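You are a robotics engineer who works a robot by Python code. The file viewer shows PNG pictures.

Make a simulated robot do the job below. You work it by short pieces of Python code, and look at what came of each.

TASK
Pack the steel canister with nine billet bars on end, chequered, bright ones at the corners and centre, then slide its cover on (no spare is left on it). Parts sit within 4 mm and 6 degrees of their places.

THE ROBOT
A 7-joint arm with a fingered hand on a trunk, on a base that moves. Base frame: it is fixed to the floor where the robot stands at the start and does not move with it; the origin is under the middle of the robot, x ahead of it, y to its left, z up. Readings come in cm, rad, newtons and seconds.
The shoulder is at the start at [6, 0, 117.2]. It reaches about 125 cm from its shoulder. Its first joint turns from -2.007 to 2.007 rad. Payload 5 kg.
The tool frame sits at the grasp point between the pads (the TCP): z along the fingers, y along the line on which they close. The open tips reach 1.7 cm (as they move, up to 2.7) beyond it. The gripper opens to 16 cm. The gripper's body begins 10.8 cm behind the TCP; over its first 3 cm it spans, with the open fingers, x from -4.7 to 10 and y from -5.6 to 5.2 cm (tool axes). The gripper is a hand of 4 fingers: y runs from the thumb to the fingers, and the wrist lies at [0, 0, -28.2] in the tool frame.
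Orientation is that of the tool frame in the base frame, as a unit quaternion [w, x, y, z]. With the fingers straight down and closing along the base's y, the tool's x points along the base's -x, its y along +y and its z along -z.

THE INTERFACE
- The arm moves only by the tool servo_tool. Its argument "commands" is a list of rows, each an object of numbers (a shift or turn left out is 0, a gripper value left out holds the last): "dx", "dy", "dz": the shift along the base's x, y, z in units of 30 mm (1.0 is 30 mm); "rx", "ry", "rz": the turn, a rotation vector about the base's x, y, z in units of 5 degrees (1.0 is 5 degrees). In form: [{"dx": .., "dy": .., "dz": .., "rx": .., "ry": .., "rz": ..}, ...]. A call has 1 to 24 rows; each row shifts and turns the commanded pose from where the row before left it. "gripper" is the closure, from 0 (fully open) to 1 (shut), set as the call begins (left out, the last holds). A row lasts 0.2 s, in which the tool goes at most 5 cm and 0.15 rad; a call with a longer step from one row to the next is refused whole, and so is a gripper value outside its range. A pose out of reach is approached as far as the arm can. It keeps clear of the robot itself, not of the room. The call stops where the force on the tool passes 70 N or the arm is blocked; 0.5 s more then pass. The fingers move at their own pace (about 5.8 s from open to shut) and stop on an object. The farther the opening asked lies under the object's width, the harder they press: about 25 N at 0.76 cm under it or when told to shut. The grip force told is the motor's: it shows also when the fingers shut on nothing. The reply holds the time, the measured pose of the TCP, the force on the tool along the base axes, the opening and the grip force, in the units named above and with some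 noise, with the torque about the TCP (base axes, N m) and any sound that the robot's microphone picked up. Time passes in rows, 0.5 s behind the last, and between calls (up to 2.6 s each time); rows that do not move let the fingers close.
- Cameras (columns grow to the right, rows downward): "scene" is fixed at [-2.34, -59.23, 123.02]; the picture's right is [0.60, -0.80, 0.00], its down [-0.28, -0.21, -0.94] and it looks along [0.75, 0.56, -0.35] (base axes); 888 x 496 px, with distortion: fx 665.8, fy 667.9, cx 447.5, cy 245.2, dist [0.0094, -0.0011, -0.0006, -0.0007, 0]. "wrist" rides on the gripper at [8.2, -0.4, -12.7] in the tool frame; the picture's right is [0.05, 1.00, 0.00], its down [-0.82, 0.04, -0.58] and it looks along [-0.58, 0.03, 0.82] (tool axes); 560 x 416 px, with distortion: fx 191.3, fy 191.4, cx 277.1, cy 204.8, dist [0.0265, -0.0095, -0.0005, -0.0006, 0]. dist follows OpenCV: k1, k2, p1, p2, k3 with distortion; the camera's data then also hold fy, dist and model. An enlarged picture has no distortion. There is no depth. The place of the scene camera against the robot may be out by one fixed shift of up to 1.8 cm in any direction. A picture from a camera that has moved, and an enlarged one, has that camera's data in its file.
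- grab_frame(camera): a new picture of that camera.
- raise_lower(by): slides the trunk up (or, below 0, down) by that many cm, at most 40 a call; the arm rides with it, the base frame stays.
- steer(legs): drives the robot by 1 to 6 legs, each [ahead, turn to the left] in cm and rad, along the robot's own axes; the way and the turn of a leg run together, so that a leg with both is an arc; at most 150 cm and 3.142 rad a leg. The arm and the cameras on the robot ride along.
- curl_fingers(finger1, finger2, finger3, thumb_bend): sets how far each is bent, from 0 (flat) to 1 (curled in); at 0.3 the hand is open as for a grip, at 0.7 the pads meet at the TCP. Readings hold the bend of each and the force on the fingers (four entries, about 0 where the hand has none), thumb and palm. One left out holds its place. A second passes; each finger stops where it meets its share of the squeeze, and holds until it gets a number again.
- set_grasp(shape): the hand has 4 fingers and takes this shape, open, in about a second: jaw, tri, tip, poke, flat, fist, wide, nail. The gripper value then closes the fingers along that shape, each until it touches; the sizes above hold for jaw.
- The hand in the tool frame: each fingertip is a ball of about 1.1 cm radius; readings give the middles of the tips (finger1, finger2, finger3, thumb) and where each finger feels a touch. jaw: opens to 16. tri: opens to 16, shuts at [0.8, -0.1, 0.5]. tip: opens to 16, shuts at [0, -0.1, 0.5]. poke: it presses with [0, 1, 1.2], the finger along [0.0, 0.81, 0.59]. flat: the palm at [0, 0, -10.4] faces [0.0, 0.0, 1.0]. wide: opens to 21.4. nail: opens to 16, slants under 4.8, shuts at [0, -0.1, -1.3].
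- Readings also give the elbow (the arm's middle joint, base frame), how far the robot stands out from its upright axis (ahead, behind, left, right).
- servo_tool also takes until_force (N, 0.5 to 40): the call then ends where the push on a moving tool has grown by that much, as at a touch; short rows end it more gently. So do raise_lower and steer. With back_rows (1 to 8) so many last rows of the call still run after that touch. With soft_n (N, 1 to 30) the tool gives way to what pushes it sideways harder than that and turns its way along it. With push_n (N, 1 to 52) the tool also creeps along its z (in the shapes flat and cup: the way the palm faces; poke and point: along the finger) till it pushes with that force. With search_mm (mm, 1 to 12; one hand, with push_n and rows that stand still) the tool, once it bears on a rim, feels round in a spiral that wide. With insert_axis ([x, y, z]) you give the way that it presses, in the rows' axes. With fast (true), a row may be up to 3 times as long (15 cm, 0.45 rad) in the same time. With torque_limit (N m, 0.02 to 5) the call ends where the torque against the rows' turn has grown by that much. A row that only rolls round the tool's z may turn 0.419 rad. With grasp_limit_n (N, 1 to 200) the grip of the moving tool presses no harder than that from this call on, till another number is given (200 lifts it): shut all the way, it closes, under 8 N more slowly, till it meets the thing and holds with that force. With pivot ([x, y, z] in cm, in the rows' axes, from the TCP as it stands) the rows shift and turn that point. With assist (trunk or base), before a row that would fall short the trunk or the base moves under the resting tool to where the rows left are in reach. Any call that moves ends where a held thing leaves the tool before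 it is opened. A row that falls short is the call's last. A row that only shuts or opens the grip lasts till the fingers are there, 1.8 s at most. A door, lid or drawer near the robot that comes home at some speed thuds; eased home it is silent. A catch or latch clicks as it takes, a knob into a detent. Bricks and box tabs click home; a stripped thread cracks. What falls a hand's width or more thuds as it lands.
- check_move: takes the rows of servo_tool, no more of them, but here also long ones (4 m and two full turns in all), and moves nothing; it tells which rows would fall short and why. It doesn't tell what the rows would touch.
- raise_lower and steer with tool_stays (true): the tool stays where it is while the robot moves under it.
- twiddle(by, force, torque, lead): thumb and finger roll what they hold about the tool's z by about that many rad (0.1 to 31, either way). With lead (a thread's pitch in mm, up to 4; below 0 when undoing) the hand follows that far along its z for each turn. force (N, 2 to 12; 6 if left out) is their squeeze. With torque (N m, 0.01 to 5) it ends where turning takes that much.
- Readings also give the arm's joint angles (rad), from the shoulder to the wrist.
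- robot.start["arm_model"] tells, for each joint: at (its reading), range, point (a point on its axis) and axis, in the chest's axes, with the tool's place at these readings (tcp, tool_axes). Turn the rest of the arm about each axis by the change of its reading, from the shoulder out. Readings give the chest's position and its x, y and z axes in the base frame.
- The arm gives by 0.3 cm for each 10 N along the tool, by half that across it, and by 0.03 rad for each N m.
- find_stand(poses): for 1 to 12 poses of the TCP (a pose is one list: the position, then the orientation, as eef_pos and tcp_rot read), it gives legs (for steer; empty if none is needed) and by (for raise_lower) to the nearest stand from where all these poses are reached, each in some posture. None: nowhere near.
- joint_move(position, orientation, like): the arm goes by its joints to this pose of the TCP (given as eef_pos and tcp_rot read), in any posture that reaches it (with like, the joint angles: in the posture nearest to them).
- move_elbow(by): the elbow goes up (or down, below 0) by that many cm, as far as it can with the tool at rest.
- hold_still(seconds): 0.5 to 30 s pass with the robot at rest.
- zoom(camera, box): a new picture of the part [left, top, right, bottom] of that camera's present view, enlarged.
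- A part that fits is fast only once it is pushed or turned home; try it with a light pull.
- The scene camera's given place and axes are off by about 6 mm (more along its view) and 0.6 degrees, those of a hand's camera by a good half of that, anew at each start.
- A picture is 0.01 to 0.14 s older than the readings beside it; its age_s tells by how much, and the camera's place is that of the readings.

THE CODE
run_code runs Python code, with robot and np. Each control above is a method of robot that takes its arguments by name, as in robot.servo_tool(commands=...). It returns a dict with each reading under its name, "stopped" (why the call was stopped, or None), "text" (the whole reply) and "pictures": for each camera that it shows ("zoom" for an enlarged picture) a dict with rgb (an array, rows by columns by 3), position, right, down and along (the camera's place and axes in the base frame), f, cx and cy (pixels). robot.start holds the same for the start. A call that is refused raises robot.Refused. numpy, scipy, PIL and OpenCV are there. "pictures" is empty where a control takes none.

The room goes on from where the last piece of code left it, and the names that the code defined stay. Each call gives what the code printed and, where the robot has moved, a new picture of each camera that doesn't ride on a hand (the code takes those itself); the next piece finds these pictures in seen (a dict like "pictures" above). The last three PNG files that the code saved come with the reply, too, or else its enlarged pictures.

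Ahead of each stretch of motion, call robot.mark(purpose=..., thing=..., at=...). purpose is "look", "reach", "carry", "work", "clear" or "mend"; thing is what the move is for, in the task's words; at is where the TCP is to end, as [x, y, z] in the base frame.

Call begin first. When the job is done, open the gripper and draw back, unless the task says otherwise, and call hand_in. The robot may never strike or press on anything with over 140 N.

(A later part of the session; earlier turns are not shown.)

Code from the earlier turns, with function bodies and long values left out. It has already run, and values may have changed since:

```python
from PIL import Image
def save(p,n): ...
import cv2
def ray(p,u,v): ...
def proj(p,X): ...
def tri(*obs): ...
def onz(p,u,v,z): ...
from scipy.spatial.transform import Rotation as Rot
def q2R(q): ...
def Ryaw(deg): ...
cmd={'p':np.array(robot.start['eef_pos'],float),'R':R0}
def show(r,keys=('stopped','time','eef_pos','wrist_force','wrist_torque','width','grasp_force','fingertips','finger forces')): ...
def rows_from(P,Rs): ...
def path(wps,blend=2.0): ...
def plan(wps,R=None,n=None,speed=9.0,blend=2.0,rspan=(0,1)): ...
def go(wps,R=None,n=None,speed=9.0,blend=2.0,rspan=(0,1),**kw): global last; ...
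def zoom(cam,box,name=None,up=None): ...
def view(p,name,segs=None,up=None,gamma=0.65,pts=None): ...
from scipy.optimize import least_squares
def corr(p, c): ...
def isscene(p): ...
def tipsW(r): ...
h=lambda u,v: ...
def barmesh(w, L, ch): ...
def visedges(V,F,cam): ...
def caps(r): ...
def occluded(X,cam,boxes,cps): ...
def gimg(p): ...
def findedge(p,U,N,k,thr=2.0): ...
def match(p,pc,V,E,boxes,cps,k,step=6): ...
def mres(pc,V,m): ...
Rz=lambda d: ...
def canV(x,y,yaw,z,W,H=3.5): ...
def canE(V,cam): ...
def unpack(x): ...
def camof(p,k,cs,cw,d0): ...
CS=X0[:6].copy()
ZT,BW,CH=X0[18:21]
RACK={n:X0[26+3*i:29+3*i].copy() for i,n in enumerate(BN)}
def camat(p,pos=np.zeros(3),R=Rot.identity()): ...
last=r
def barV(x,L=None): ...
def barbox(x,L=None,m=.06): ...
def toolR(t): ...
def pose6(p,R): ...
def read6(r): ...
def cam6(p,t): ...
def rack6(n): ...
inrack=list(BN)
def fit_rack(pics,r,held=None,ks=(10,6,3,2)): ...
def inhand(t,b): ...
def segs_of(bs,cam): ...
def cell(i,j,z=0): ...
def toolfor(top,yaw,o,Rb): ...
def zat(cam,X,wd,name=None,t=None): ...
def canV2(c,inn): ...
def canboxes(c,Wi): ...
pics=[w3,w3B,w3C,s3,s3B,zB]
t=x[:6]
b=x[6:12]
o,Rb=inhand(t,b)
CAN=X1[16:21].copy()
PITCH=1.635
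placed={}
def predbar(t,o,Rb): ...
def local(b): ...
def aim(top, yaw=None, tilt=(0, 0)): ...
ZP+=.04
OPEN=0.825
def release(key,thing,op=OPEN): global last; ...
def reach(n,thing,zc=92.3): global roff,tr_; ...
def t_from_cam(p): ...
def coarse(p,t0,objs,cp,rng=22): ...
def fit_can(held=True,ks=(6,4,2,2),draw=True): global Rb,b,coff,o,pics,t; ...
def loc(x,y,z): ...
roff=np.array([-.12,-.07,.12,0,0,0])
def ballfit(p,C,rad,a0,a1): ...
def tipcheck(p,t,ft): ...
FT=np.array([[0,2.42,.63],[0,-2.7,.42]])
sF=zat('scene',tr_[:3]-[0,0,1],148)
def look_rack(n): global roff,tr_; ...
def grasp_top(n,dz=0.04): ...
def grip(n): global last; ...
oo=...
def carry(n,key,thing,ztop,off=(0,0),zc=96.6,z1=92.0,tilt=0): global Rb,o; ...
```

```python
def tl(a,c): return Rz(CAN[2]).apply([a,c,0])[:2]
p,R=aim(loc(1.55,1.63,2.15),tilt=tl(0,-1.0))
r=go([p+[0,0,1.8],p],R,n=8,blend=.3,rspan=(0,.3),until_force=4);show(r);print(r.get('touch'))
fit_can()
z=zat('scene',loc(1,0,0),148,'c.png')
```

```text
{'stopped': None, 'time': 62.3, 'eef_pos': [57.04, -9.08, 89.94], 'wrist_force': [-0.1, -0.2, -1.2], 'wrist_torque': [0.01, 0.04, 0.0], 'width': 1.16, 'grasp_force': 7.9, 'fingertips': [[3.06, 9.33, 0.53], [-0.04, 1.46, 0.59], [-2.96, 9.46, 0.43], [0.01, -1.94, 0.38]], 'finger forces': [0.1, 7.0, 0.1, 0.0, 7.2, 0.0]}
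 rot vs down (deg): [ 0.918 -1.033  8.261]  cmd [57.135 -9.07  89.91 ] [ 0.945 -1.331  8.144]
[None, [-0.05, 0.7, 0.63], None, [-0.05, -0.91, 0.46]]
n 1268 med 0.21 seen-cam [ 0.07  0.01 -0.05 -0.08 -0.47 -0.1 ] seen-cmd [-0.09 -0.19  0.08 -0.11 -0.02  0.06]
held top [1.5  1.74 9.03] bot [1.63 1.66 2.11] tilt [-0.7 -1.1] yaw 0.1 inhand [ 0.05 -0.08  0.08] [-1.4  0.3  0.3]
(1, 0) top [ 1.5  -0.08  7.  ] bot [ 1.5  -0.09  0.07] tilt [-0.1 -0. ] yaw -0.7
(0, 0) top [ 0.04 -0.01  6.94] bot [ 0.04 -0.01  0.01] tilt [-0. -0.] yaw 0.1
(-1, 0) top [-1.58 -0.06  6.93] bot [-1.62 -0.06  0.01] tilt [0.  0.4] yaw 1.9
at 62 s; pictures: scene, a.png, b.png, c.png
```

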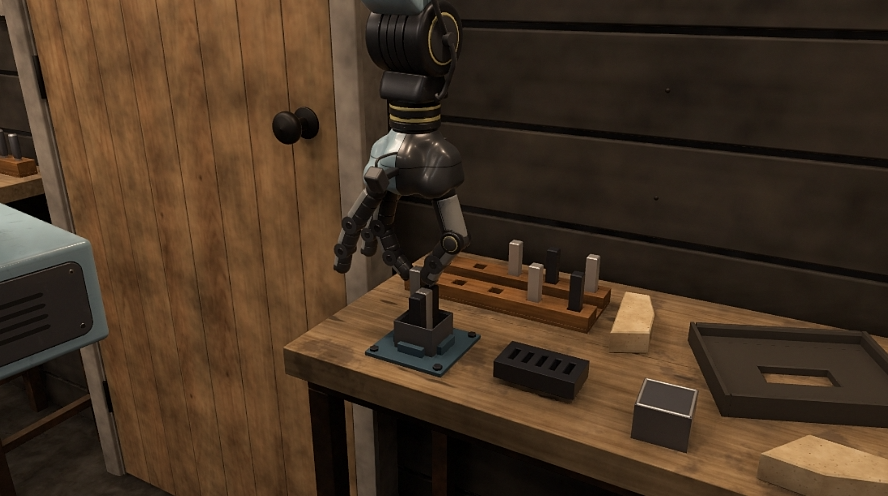

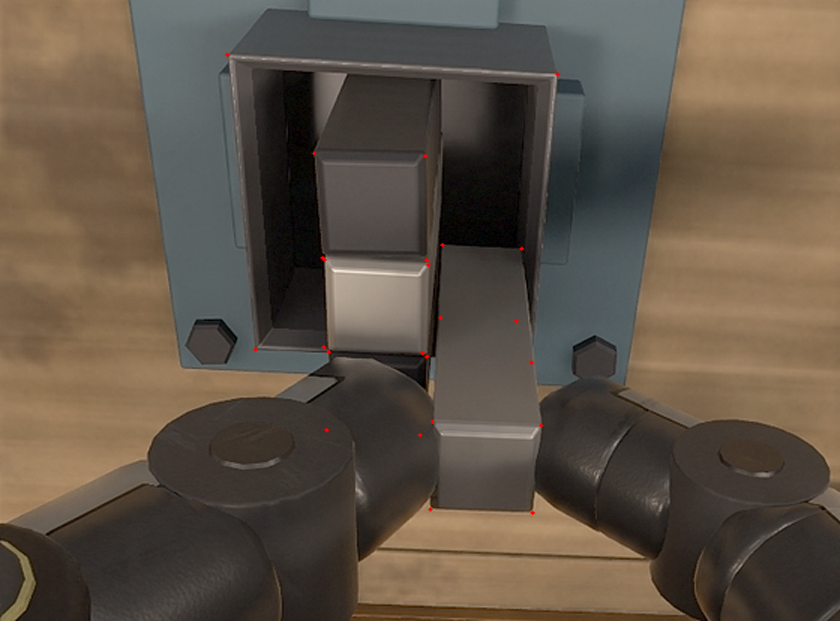

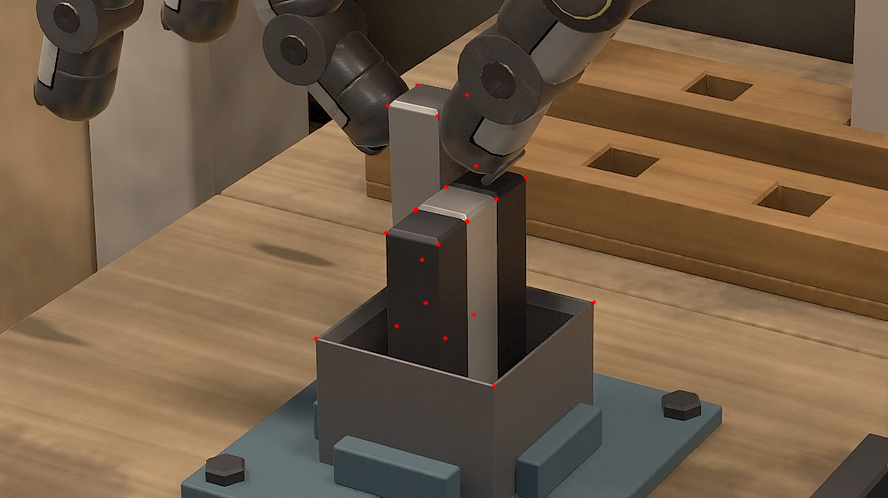

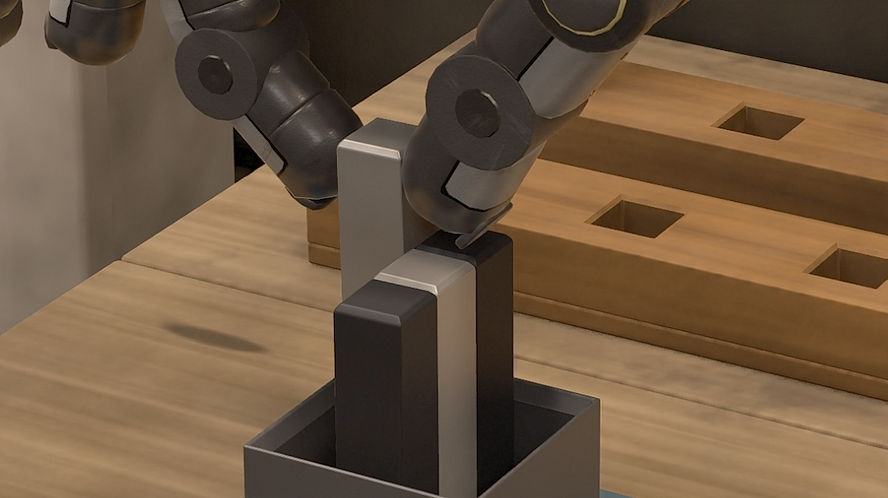

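```python
placed[(1,0)]=np.r_[loc(1.63,-.02,0),0,0,CAN[2]-.7]
release((1,1),'bright billet bar')
print(last['text'][-400:])
fit_can(held=False,ks=(4,3,2,2))
```

```text
{'stopped': None, 'time': 63.8, 'eef_pos': [57.05, -9.09, 89.93], 'wrist_force': [-0.3, 0.7, -0.8], 'wrist_torque': [-0.01, 0.0, -0.01], 'width': 2.7, 'grasp_force': 0.0, 'fingertips': [[2.98, 12.4, -1.39], [-0.01, 2.45, 0.72], [-2.97, 12.45, -1.45], [0.0, -2.71, 0.32]], 'finger forces': [0.0, 0.1, 0.0, 0.1, 0.0, 0.1]}
 rot vs down (deg): [ 1.033 -1.033  8.261]  cmd [57.135 -9.07  89.91 ] [ 0.945 -1.331  8.144]
2.71, 0.32]]
joint angles: [0.363, 0.529, 0.206, 2.194, -0.199, 0.422, -1.719]
elbow: [33.22, -9.54, 157.96]
joints allow a turn about the tool's z of: [5.934, -2.094]
trunk travel left (down, up): [-52.7, 46.3]
robot x, y, heading: [0.04, -0.29, -0.001]
stands out: [62.2, 31.0, 35.0, 35.0]
chest position: [0.05, -0.05, 117.15]
chest axes: [[1.0, 0.0, -0.0001], [0.0, 1.0, 0.0], [0.0001, 0.0, 1.0]]
n 1045 med 0.24 seen-cam [ 0.11  0.   -0.06 -0.03 -0.24 -0.07] seen-cmd [-0.06 -0.2   0.05 -0.05  0.16  0.1 ]
(1, 0) top [ 1.62 -0.01  6.95] bot [ 1.59 -0.06  0.03] tilt [-0.4  0.2] yaw -0.8
(0, 0) top [ 0.04 -0.01  6.94] bot [ 0.05 -0.01  0.01] tilt [ 0.  -0.1] yaw 0.3
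(-1, 0) top [-1.59 -0.06  6.93] bot [-1.6  -0.06  0.01] tilt [0.  0.1] yaw 2.3
(1, 1) top [1.4  1.65 6.95] bot [1.43 1.63 0.02] tilt [-0.2 -0.2] yaw -0.1
at 64 s; pictures: scene, a.png, b.png
```

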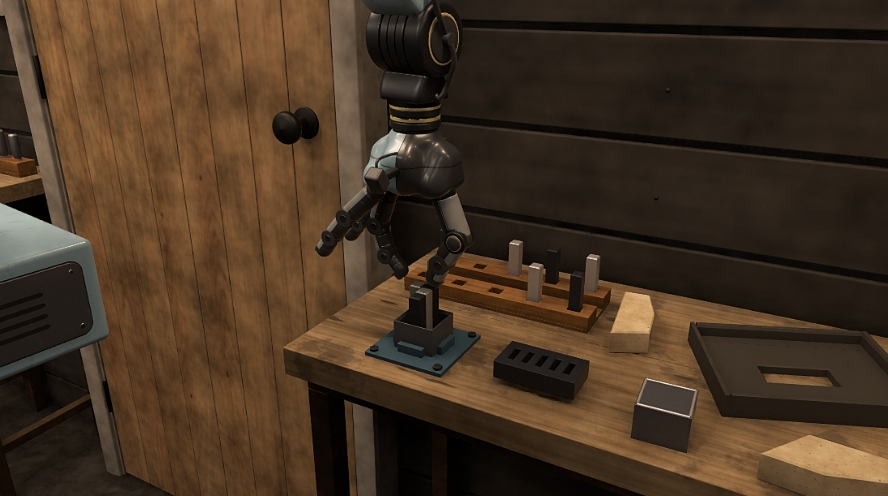

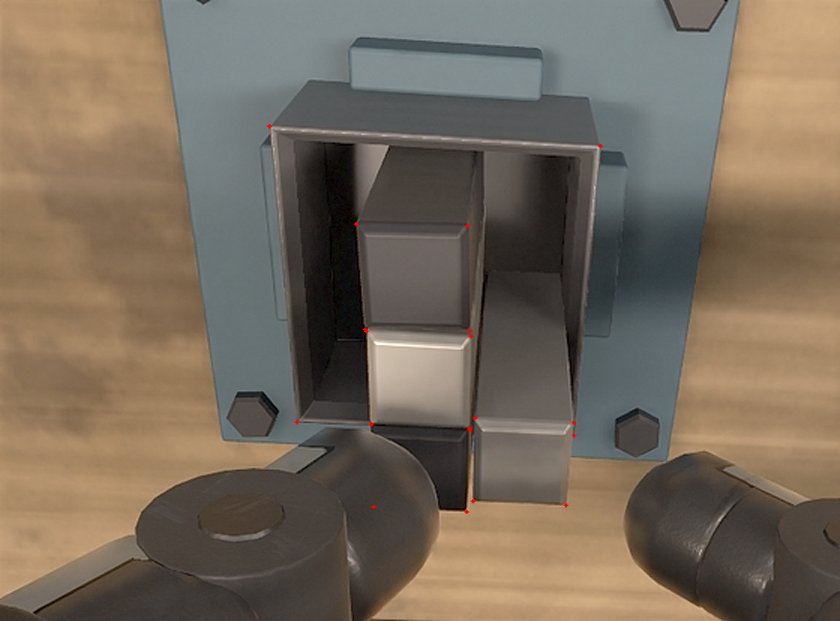

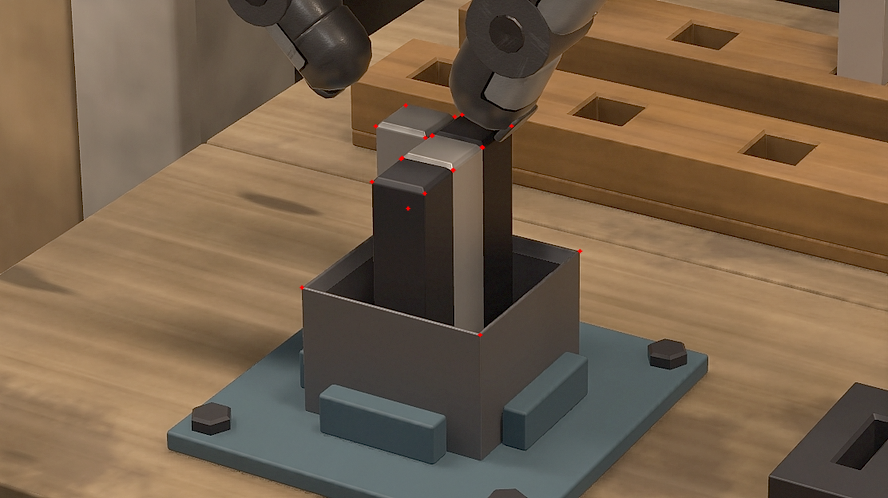

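```python
def reach(n,thing,zc=92.3):
    global rok
    g=grasp_top(n)-[-.1,-.08,.13]
    robot.mark(purpose='reach',thing=thing,at=list(map(float,g)))
    r=go([np.r_[cmd['p'][:2],zc],np.r_[g[:2],zc],g+[0,0,1.3]],Ryaw(8.4),speed=9,blend=1.5,rspan=(.15,.8),gripper=OPEN);show(r,('stopped','time','eef_pos','width'))
    return look_rack(n)
if reach('F5','dark billet bar',zc=92.3):
    ok,oo=grip('F5');print(ok)
```

```text
{'stopped': None, 'time': 67.7, 'eef_pos': [73.49, -23.76, 88.86], 'width': 2.7}
 rot vs down (deg): [ 0.    -0.344  8.49 ]  cmd [ 73.405 -23.698  88.732] [-0.   0.   8.4]
rack: n 233 med 0.35 tips [-1.1 -1.6 -0.5 -0.3] seen-cmd [ 0.05  0.02  0.18  0.06 -0.28  0.18] to go [-0.15 -0.1  -1.35]
{'stopped': None, 'time': 70.3, 'eef_pos': [73.26, -23.77, 87.42], 'wrist_force': [0.1, 0.1, 0.9], 'wrist_torque': [0.06, 0.0, 0.01], 'width': 1.26, 'grasp_force': 8.3, 'fingertips': [[3.03, 11.21, -0.54], [0.02, 1.47, 0.55], [-3.02, 11.17, -0.49], [0.0, -1.88, 0.42]], 'finger forces': [0.0, 6.8, 0.0, 0.0, 6.5, 0.0]}
 rot vs down (deg): [ 0.    -0.344  8.49 ]  cmd [ 73.251 -23.796  87.378] [-0.   0.   8.4]
[None, [0.0, 0.69, 0.64], None, [-0.03, -0.93, 0.38]]
True
at 70 s; pictures: scene, c.png
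```

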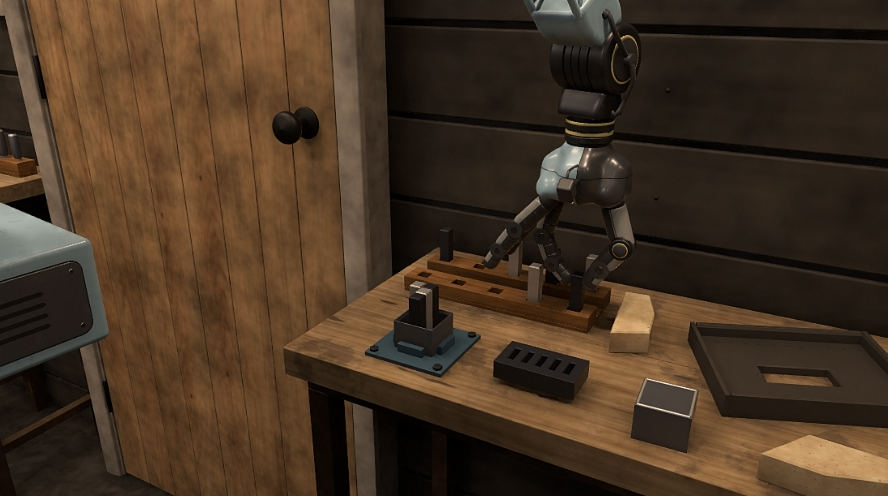

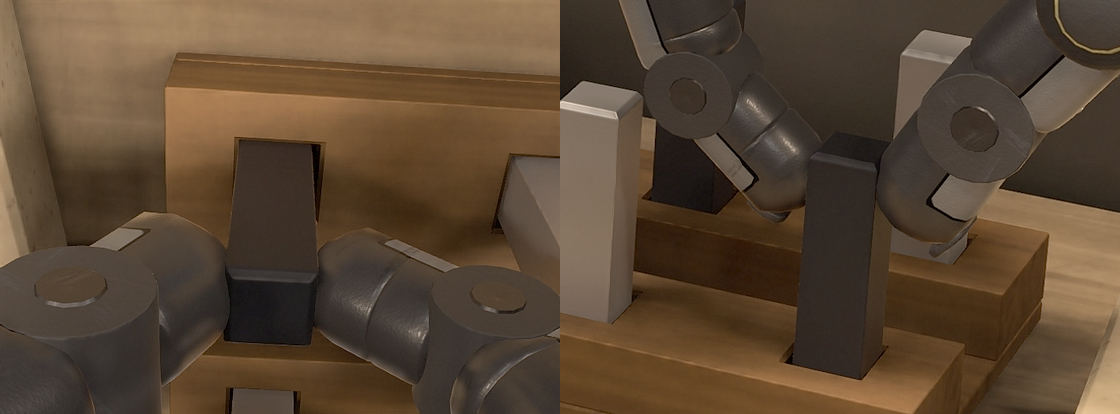

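```python
carry('F5',(0,1),'dark billet bar',ZP+4.5,off=(-1.1,.7),zc=97.2,z1=94.5,tilt=-3.0)
fit_can()
```

```text
{'stopped': None, 'time': 75.4, 'eef_pos': [54.37, -8.88, 92.34], 'wrist_force': [-0.4, 0.6, -1.3], 'wrist_torque': [-0.02, -0.02, 0.01], 'width': 1.26, 'grasp_force': 8.3, 'fingertips': [[3.03, 9.49, 0.35], [0.02, 1.47, 0.55], [-2.96, 9.54, 0.31], [0.0, -1.88, 0.42]], 'finger forces': [0.1, 6.7, 0.1, 0.0, 6.7, 0.0]}
 rot vs down (deg): [ 1.032 -2.868  8.259]  cmd [54.377 -8.933 92.283] [ 1.18  -3.206  8.059]
n 1457 med 0.20 seen-cam [ 0.19 -0.1  -0.16 -0.28  0.    0.13] seen-cmd [ 0.01 -0.24  0.08 -0.31  0.31  0.29]
held top [-1.11  2.2  11.47] bot [-0.84  2.18  4.55] tilt [-0.2 -2.2] yaw -0.2 inhand [ 0.05 -0.1   0.14] [-0.8  0.7 -0.1]
(1, 0) top [ 1.61 -0.03  6.95] bot [ 1.61 -0.04  0.03] tilt [-0.1 -0. ] yaw -0.8
(0, 0) top [0.06 0.   6.93] bot [ 0.06 -0.01  0.01] tilt [-0.1 -0. ] yaw 0.2
(-1, 0) top [-1.61 -0.06  6.93] bot [-1.59 -0.06  0.  ] tilt [ 0.  -0.2] yaw 2.4
(1, 1) top [1.42 1.66 6.94] bot [1.42 1.65 0.02] tilt [-0. -0.] yaw 0.7
at 75 s; pictures: scene, a.png, b.png
```

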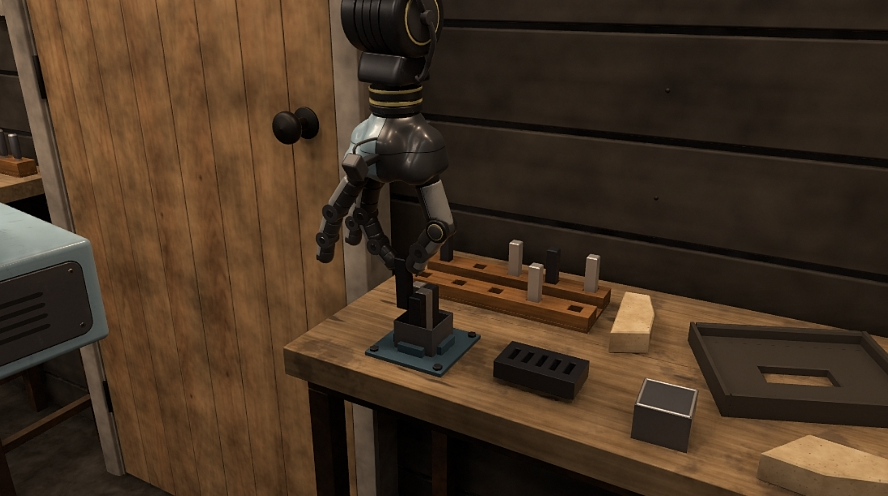

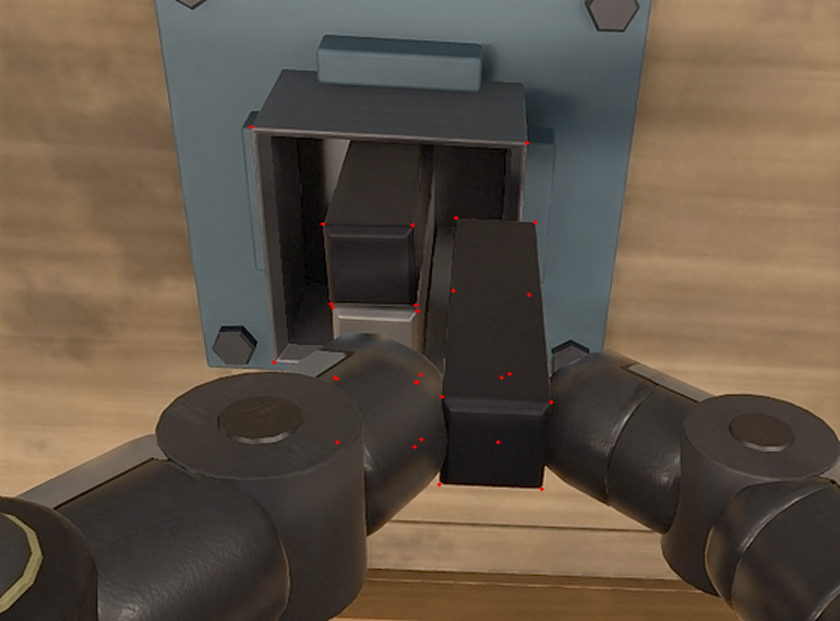

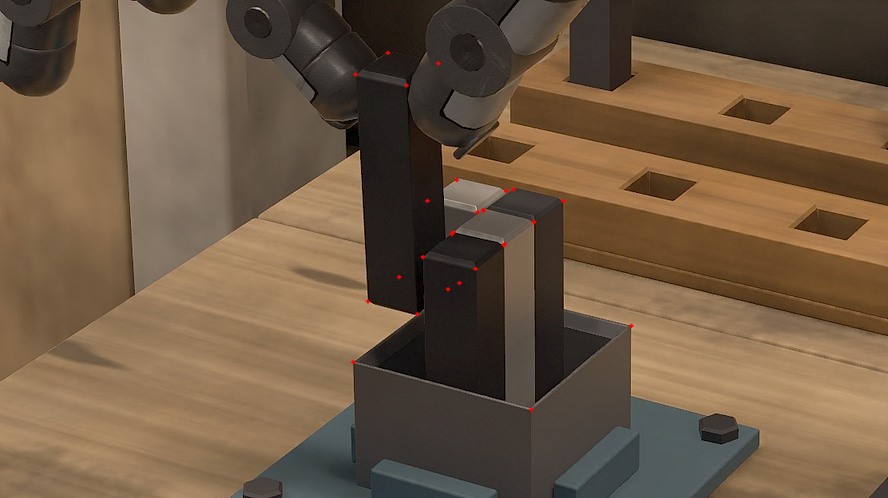

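```python
p,R=aim(loc(-.7,1.6,2.18),tilt=tl(0,-2.2))
r=go([p+[-.1,0,1.8],p],R,n=8,blend=.3,rspan=(0,.3),until_force=4);show(r)
fit_can(draw=False)
if not r['stopped']:
    lx=Rz(-CAN[2]).apply(b[:3]-loc(0,0,0))
    r=go([cmd['p']+Rz(CAN[2]).apply([-.05-lx[0],np.clip(1.63-lx[1],-.1,.1),0])],n=4);show(r)
    fit_can()
```

```text
{'stopped': None, 'time': 77.4, 'eef_pos': [54.88, -9.48, 90.06], 'wrist_force': [0.5, -0.4, -1.6], 'wrist_torque': [0.03, 0.04, 0.02], 'width': 1.26, 'grasp_force': 8.6, 'fingertips': [[3.03, 9.49, 0.35], [0.02, 1.47, 0.55], [-2.96, 9.54, 0.31], [0.0, -1.88, 0.42]], 'finger forces': [0.1, 6.7, 0.0, 0.1, 6.7, 0.0]}
 rot vs down (deg): [ 1.032 -2.868  8.259]  cmd [54.874 -9.466 89.919] [ 1.351 -3.155  8.246]
n 1098 med 0.18 seen-cam [ 0.12 -0.19 -0.14 -0.25 -0.13  0.01] seen-cmd [ 0.02 -0.19  0.06 -0.46  0.13  0.06]
held top [-0.72  1.64  9.12] bot [-0.4   1.62  2.2 ] tilt [-0.1 -2.7] yaw -0.2 inhand [ 0.02 -0.1   0.18] [-0.8  0.4 -0.1]
(1, 0) top [ 1.64 -0.01  6.93] bot [ 1.64 -0.01 -0.  ] tilt [-0.1 -0. ] yaw -0.8
(0, 0) top [0.06 0.   6.92] bot [ 0.07  0.   -0.  ] tilt [-0. -0.] yaw 0.0
(-1, 0) top [-1.6  -0.06  6.93] bot [-1.6  -0.05  0.  ] tilt [ 0.1 -0. ] yaw 2.5
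(1, 1) top [1.43 1.66 6.93] bot [1.43 1.66 0.  ] tilt [ 0. -0.] yaw 0.4
{'stopped': None, 'time': 78.7, 'eef_pos': [55.58, -9.39, 90.04], 'wrist_force': [-0.7, -0.2, -1.7], 'wrist_torque': [-0.03, 0.02, 0.04], 'width': 1.26, 'grasp_force': 8.1, 'fingertips': [[3.03, 9.49, 0.35], [0.02, 1.47, 0.55], [-2.96, 9.54, 0.31], [0.0, -1.88, 0.42]], 'finger forces': [0.0, 6.6, 0.1, 0.0, 6.7, 0.0]}
 rot vs down (deg): [ 1.262 -3.212  8.259]  cmd [55.54  -9.379 89.919] [ 1.351 -3.155  8.246]
n 1165 med 0.21 seen-cam [ 0.2  -0.12 -0.19 -0.43  0.28 -0.05] seen-cmd [ 0.01 -0.13 -0.   -0.37  0.17  0.03]
held top [-0.02  1.7   9.06] bot [-0.1   1.67  2.14] tilt [-0.3  0.7] yaw -0.4 inhand [ 0.05 -0.1   0.18] [-1.1  3.7 -0.3]
(1, 0) top [1.66 0.   6.93] bot [ 1.66 -0.01  0.  ] tilt [-0.1 -0. ] yaw -0.7
(0, 0) top [-0.01 -0.04  6.97] bot [ 0.01 -0.03  0.04] tilt [ 0.1 -0.2] yaw -0.5
(-1, 0) top [-1.59 -0.06  6.93] bot [-1.59 -0.05  0.  ] tilt [ 0. -0.] yaw 2.1
(1, 1) top [1.43 1.66 6.93] bot [1.43 1.66 0.  ] tilt [0. 0.] yaw 0.4
at 79 s; pictures: scene, a.png, b.png
```

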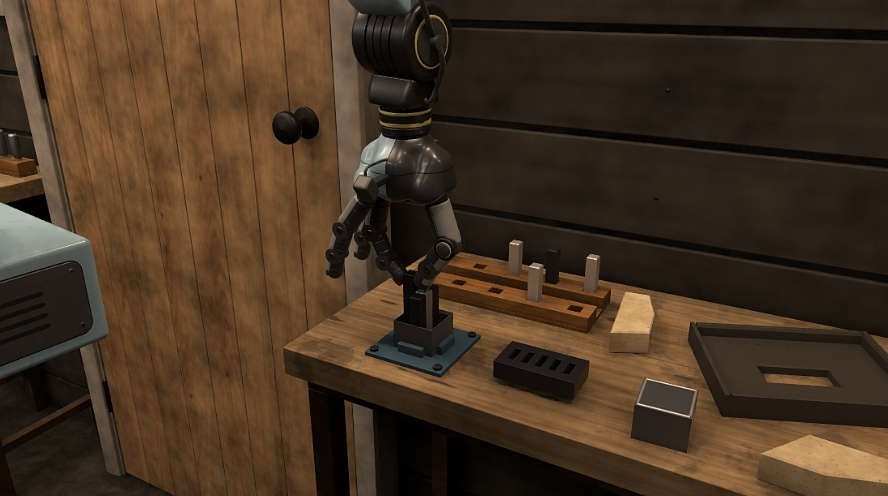

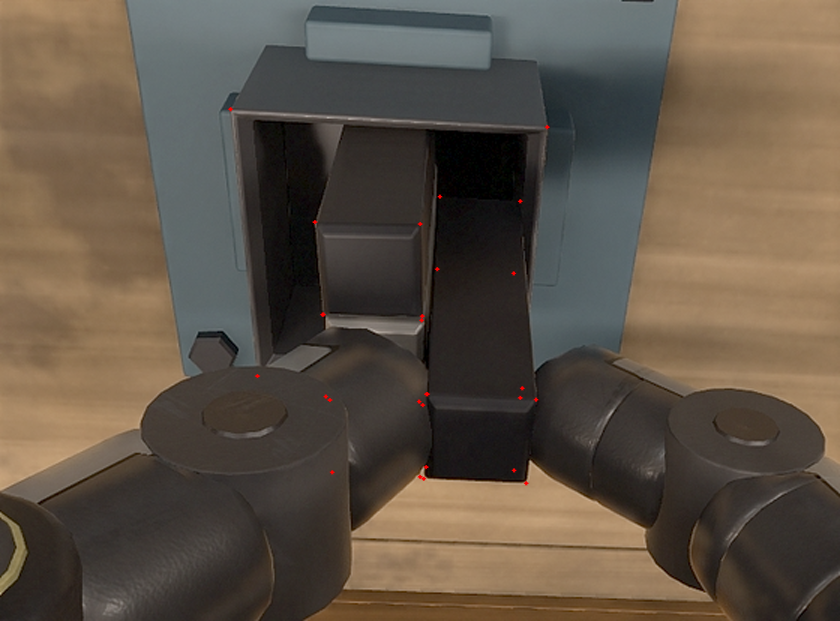

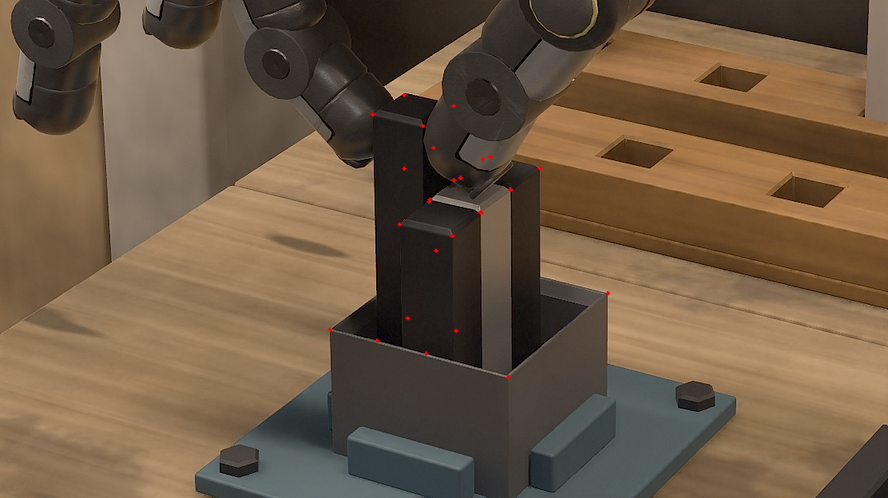

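```python
placed[(0,0)]=np.r_[loc(.05,0,0),0,0,CAN[2]]
def Ry(d): return Rot.from_rotvec(Rz(CAN[2]).apply([0,d,0]),degrees=True)
r=go([cmd['p']+Rz(CAN[2]).apply([-.3,0,.03])],Ry(-5)*cmd['R'],n=5,gripper=1.0,grasp_limit_n=16);show(r);print(r.get('touch'))
fit_can(ks=(10,6,4,2,2))
z=zat('scene',loc(1,1.6,0),148);im=cv2.resize(z['rgb'][130:370,260:620],None,fx=3,fy=3,interpolation=cv2.INTER_CUBIC);Image.fromarray((255*(im/255.)**.6).astype(np.uint8)).save('c.png')
```

```text
{'stopped': None, 'time': 80.1, 'eef_pos': [55.31, -9.43, 90.03], 'wrist_force': [-0.3, 0.3, -1.0], 'wrist_torque': [-0.01, 0.05, -0.03], 'width': 1.23, 'grasp_force': 16.2, 'fingertips': [[3.03, 9.49, 0.35], [0.02, 1.47, 0.55], [-2.96, 9.54, 0.31], [0.01, -1.77, 0.38]], 'finger forces': [0.0, 13.4, 0.1, 0.0, 13.5, 0.0]}
 rot vs down (deg): [ 1.607 -8.263  8.263]  cmd [55.244 -9.423 89.949] [ 1.726 -8.145  8.283]
[None, [-0.04, 0.67, 0.59], None, [0.04, -0.92, 0.46]]
n 1128 med 0.22 seen-cam [ 0.17 -0.12 -0.11 -0.25  0.12  0.1 ] seen-cmd [-0.   -0.15  0.04 -0.38  0.04  0.04]
held top [-0.34  1.7   9.16] bot [0.08 1.62 2.25] tilt [-0.7 -3.5] yaw -0.5 inhand [ 0.06 -0.07  0.2 ] [-1.5  4.7 -0.4]
(1, 0) top [1.66 0.   6.93] bot [ 1.66 -0.    0.  ] tilt [-0. -0.] yaw -0.7
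(0, 0) top [-0.02 -0.05  6.97] bot [-0.01 -0.04  0.04] tilt [ 0.1 -0.1] yaw -0.5
(-1, 0) top [-1.6  -0.06  6.93] bot [-1.59 -0.05  0.  ] tilt [ 0.1 -0.1] yaw 2.4
(1, 1) top [1.43 1.66 6.93] bot [1.43 1.66 0.  ] tilt [0. 0.] yaw 0.4
at 80 s; pictures: scene, a.png, b.png, c.png
```

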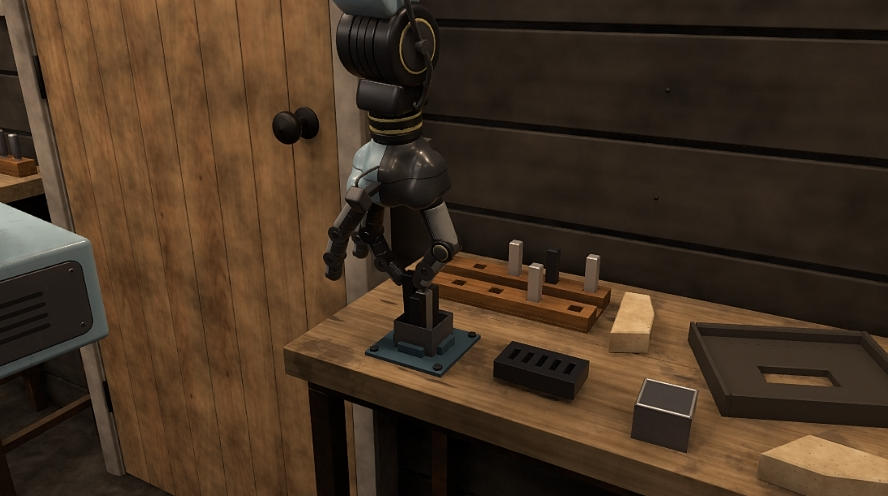

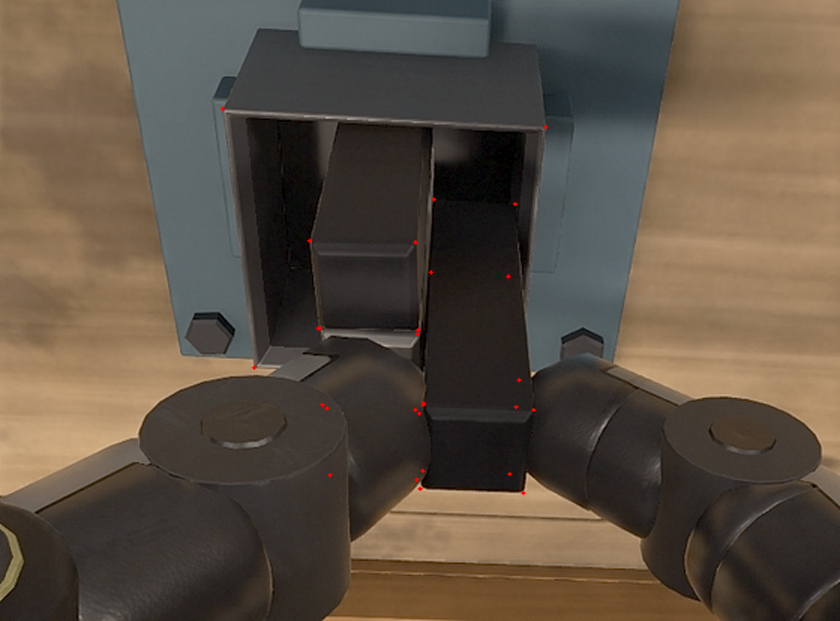

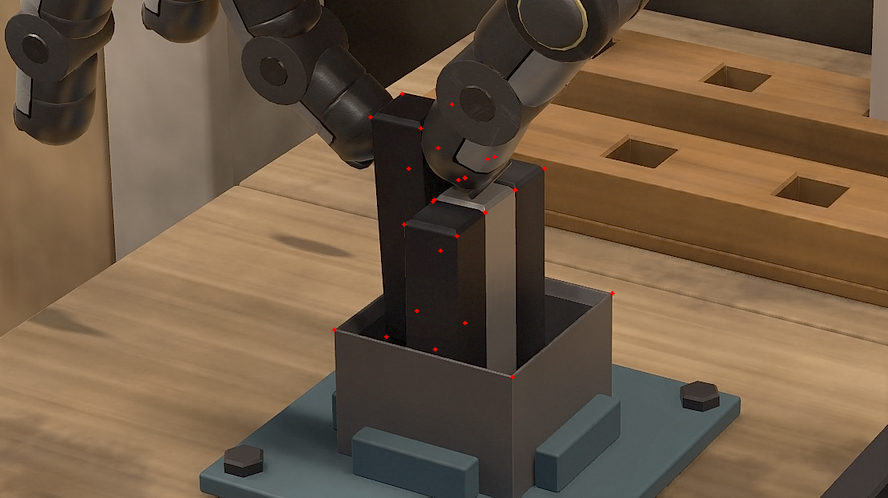

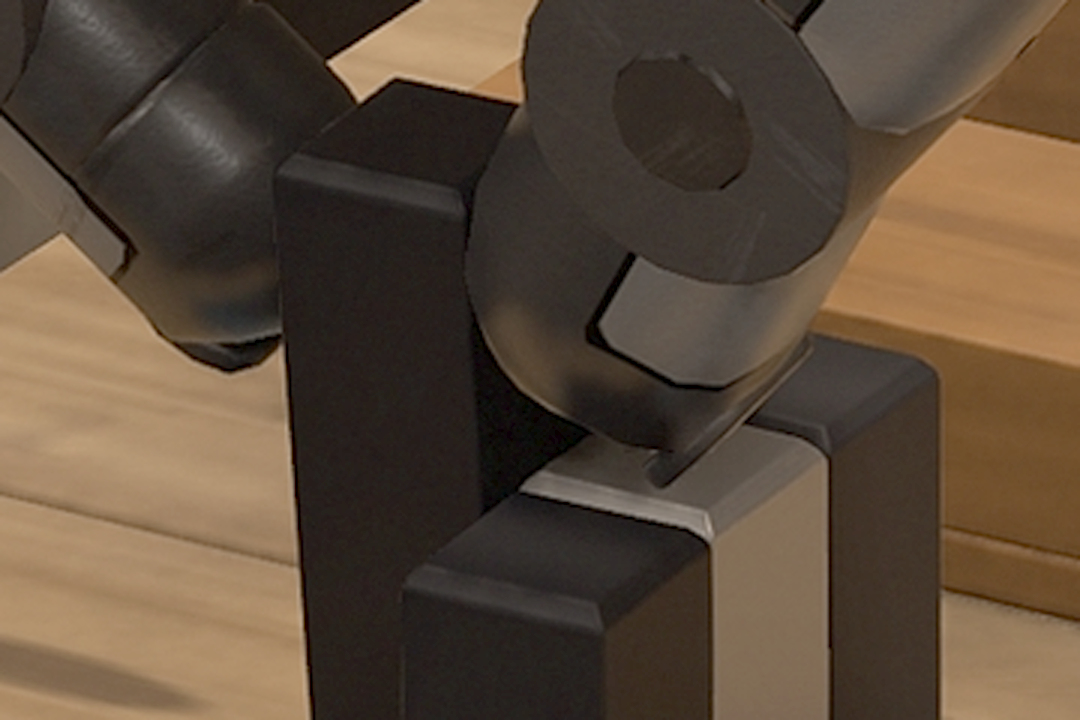

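```python
def chk(name):
    z=zoom('wrist',[230,160,323,229]);pc=cam6(z,t)
    A=barV(np.r_[loc(1.66,1.66,0),0,0,CAN[2]])[0];B=barV(np.r_[loc(2.0,1.66,0.03),*tl(0,4.8),CAN[2]])[0]
    view(pc,name,pts=[A[4],A[7],B[4],B[7]],up=1.5)
chk('c.png')
placed[(0,0)]=np.r_[loc(.05,0,0),0,0,CAN[2]];placed[(1,1)]=np.r_[loc(1.65,1.66,0),0,0,CAN[2]]
r=go([cmd['p']+Rz(CAN[2]).apply([.33,0,-.14])],Ry(3.2)*cmd['R'],n=4);show(r)
fit_can(ks=(10,6,4,2,2),draw=False)
chk('a.png');view(pics[1],'b.png')
```

```text
{'stopped': None, 'time': 81.3, 'eef_pos': [55.53, -9.18, 89.86], 'wrist_force': [-0.4, 0.1, -1.4], 'wrist_torque': [0.0, 0.05, -0.02], 'width': 1.23, 'grasp_force': 16.0, 'fingertips': [[3.03, 9.49, 0.35], [0.02, 1.47, 0.55], [-2.96, 9.54, 0.31], [0.01, -1.77, 0.38]], 'finger forces': [0.0, 13.5, 0.0, 0.0, 13.6, 0.0]}
 rot vs down (deg): [ 1.377 -5.165  8.149]  cmd [55.57  -9.374 89.809] [ 1.486 -4.951  8.26 ]
n 1081 med 0.25 seen-cam [ 0.18 -0.16 -0.09 -0.16  0.18 -0.13] seen-cmd [-0.03 -0.17  0.05 -0.28 -0.16 -0.07]
held top [-0.08  1.7   9.07] bot [0.06 1.58 2.14] tilt [-1.  -1.2] yaw -0.4 inhand [ 0.01 -0.07  0.25] [-1.8  4.  -0.1]
(1, 0) top [1.66 0.   6.93] bot [ 1.67 -0.01  0.  ] tilt [-0.1 -0. ] yaw -0.7
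(0, 0) top [-0.03 -0.05  6.98] bot [-0.03 -0.06  0.05] tilt [-0. -0.] yaw -0.5
(-1, 0) top [-1.59 -0.06  6.93] bot [-1.59 -0.01  0.01] tilt [ 0.3 -0.1] yaw 3.3
(1, 1) top [1.65 1.66 6.93] bot [1.65 1.66 0.  ] tilt [0. 0.] yaw 0.0
at 81 s; pictures: scene, c.png, a.png, b.png
```

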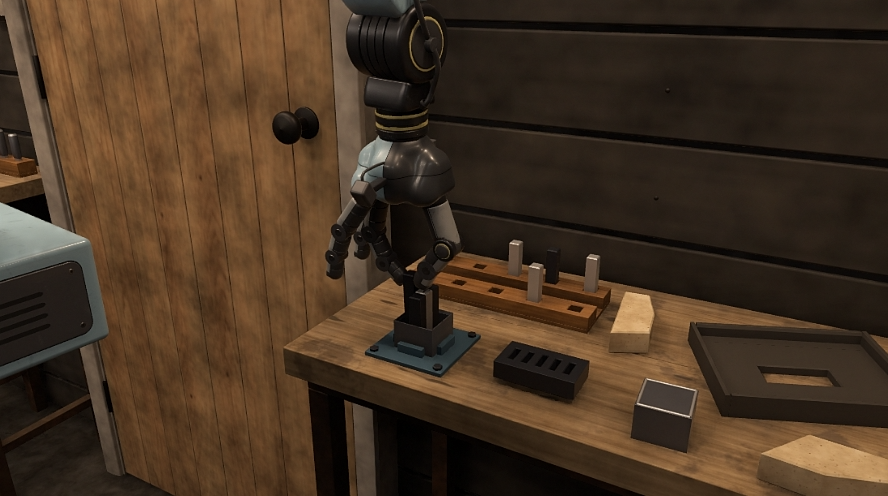

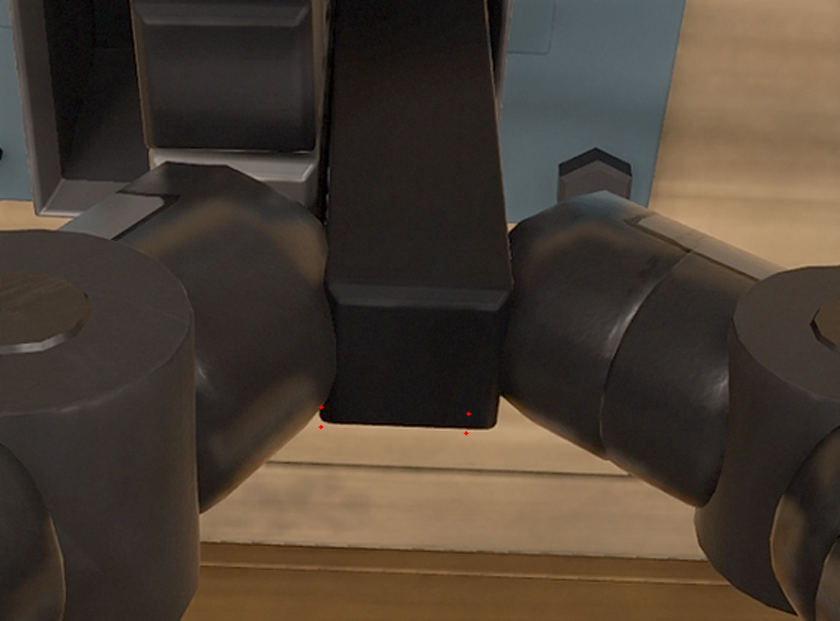

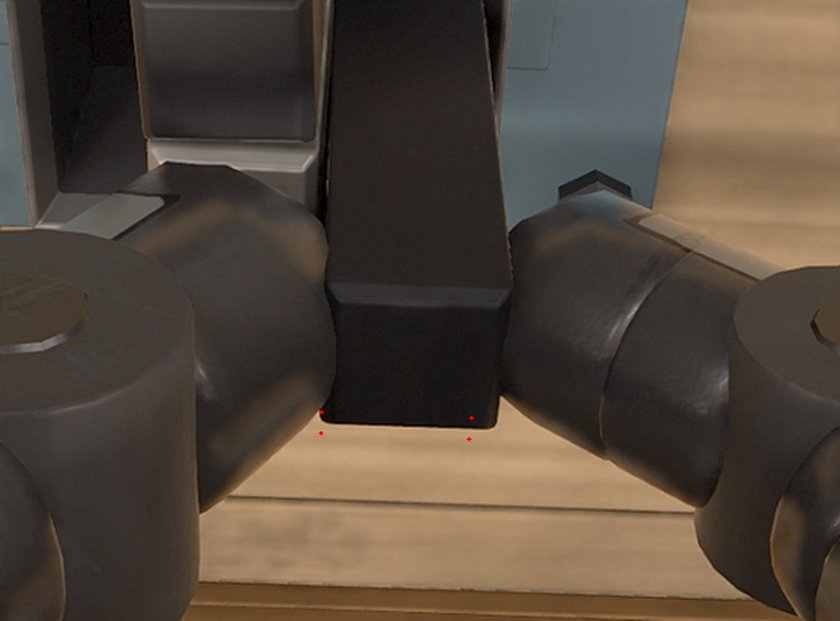

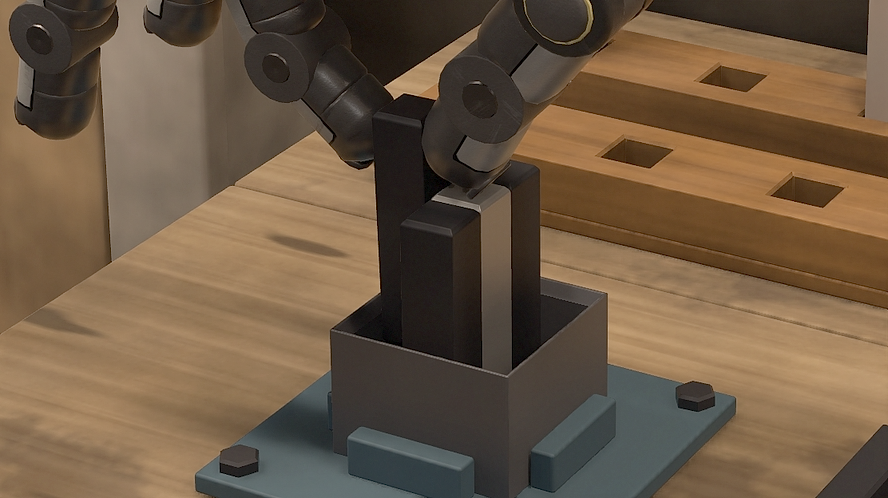

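```python
placed[(0,0)]=np.r_[loc(.05,0,0),0,0,CAN[2]]
release((0,1),'dark billet bar')
placed[(0,1)]=np.r_[loc(-.03,1.63,0),0,0,CAN[2]]
fit_can(held=False,ks=(4,3,2,2))
```

```text
{'stopped': None, 'time': 82.8, 'eef_pos': [55.53, -9.19, 89.85], 'wrist_force': [-0.1, 0.4, 0.4], 'wrist_torque': [-0.02, -0.01, -0.01], 'width': 2.74, 'grasp_force': 0.0, 'fingertips': [[3.07, 12.37, -1.3], [-0.07, 2.39, 0.62], [-3.04, 12.35, -1.43], [-0.01, -2.68, 0.44]], 'finger forces': [0.0, 0.0, 0.0, 0.0, 0.0, 0.0]}
 rot vs down (deg): [ 1.377 -5.279  8.149]  cmd [55.57  -9.374 89.809] [ 1.486 -4.951  8.26 ]
n 920 med 0.21 seen-cam [ 0.23 -0.12 -0.1  -0.11  0.34 -0.12] seen-cmd [ 0.02 -0.14  0.03 -0.21 -0.07 -0.05]
(1, 0) top [ 1.63 -0.02  6.92] bot [ 1.64 -0.02 -0.  ] tilt [-0. -0.] yaw -0.6
(0, 0) top [ 0.03 -0.03  6.95] bot [ 0.03 -0.03  0.02] tilt [-0. -0.] yaw -0.6
(-1, 0) top [-1.6  -0.07  6.94] bot [-1.59 -0.04  0.01] tilt [ 0.2 -0.1] yaw 2.6
(1, 1) top [1.64 1.64 6.96] bot [1.64 1.64 0.03] tilt [ 0. -0.] yaw -0.4
(0, 1) top [-0.04  1.64  6.96] bot [-0.05  1.63  0.03] tilt [-0.1  0. ] yaw 0.5
at 83 s; pictures: scene, a.png, b.png
```

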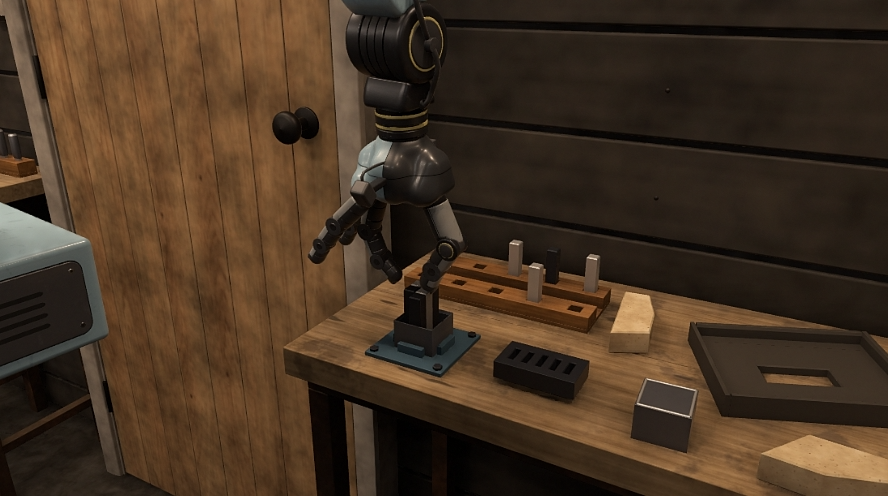

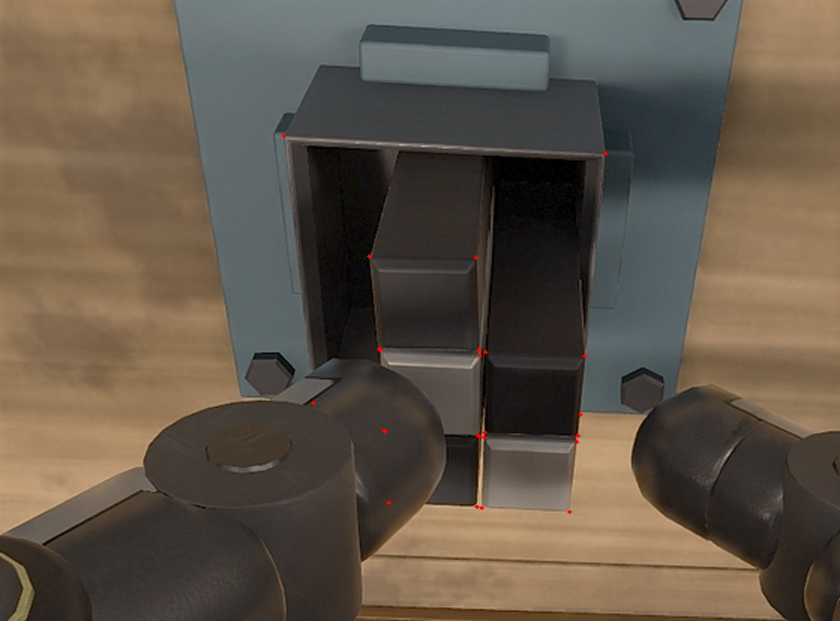

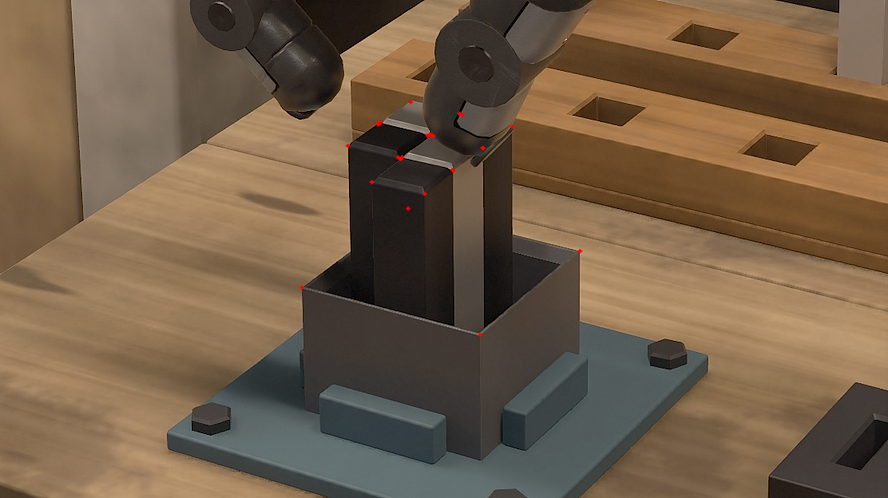

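```python
if reach('F4','bright billet bar',zc=92.3):
    ok,oo=grip('F4');print(ok)
    if ok:
        carry('F4',(-1,1),'bright billet bar',ZP+4.5,off=(-.6,.7),zc=96.8,z1=93.0)
        keep={k:v.copy() for k,v in placed.items()}
        fit_can()
```

```text
{'stopped': None, 'time': 86.3, 'eef_pos': [72.57, -17.88, 88.89], 'width': 2.79}
 rot vs down (deg): [0.115 0.229 8.261]  cmd [ 72.537 -17.79   88.732] [ 0.  -0.   8.4]
rack: n 184 med 0.34 tips [-1.3 -0.1  0.5  0.5] seen-cmd [ 0.02 -0.04  0.14  0.04  0.14 -0.09] to go [-0.12 -0.04 -1.31]
{'stopped': None, 'time': 89.1, 'eef_pos': [72.37, -17.76, 87.67], 'wrist_force': [-0.8, -0.3, 0.2], 'wrist_torque': [-0.02, 0.03, 0.02], 'width': 1.39, 'grasp_force': 7.9, 'fingertips': [[3.03, 11.3, -0.52], [-0.01, 1.51, 0.64], [-3.0, 11.28, -0.63], [-0.08, -1.95, 0.27]], 'finger forces': [0.0, 6.2, 0.0, 0.0, 6.2, 0.0]}
 rot vs down (deg): [0.115 0.115 8.261]  cmd [ 72.414 -17.832  87.421] [ 0.  -0.   8.4]
[None, [0.05, 0.66, 0.57], None, [0.02, -0.87, 0.45]]
True
{'stopped': None, 'time': 93.9, 'eef_pos': [53.24, -9.08, 92.38], 'wrist_force': [0.4, -0.3, -1.0], 'wrist_torque': [0.03, 0.02, -0.02], 'width': 1.39, 'grasp_force': 7.9, 'fingertips': [[3.04, 9.59, 0.42], [-0.01, 1.51, 0.64], [-2.96, 9.47, 0.35], [-0.08, -1.95, 0.27]], 'finger forces': [0.0, 6.0, 0.1, 0.1, 6.2, 0.0]}
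 rot vs down (deg): [ 1.49  -0.115  7.91 ]  cmd [53.254 -9.099 92.283] [ 1.391 -0.211  8.027]
n 1397 med 0.24 seen-cam [ 0.13 -0.23 -0.22 -0.1  -0.08  0.06] seen-cmd [-0.   -0.21  0.1   0.03  0.07 -0.07]
held top [-2.24  2.24 11.5 ] bot [-2.24  2.34  4.58] tilt [0.8 0. ] yaw -0.2 inhand [ 0.06 -0.09  0.16] [-0.6  0.3  0.3]
(1, 0) top [ 1.66 -0.    6.93] bot [ 1.66 -0.01  0.  ] tilt [-0.1 -0. ] yaw -0.6
(0, 0) top [ 0.06 -0.    6.93] bot [ 0.06 -0.01  0.  ] tilt [-0. -0.] yaw -0.7
(-1, 0) top [-1.6  -0.06  6.94] bot [-1.6  -0.06  0.01] tilt [-0. -0.] yaw 2.6
(1, 1) top [1.62 1.63 6.96] bot [1.62 1.63 0.04] tilt [-0. -0.] yaw 0.2
(0, 1) top [-0.06  1.62  6.97] bot [-0.06  1.63  0.04] tilt [ 0.1 -0. ] yaw 1.9
at 94 s; pictures: scene, c.png, a.png, b.png
```

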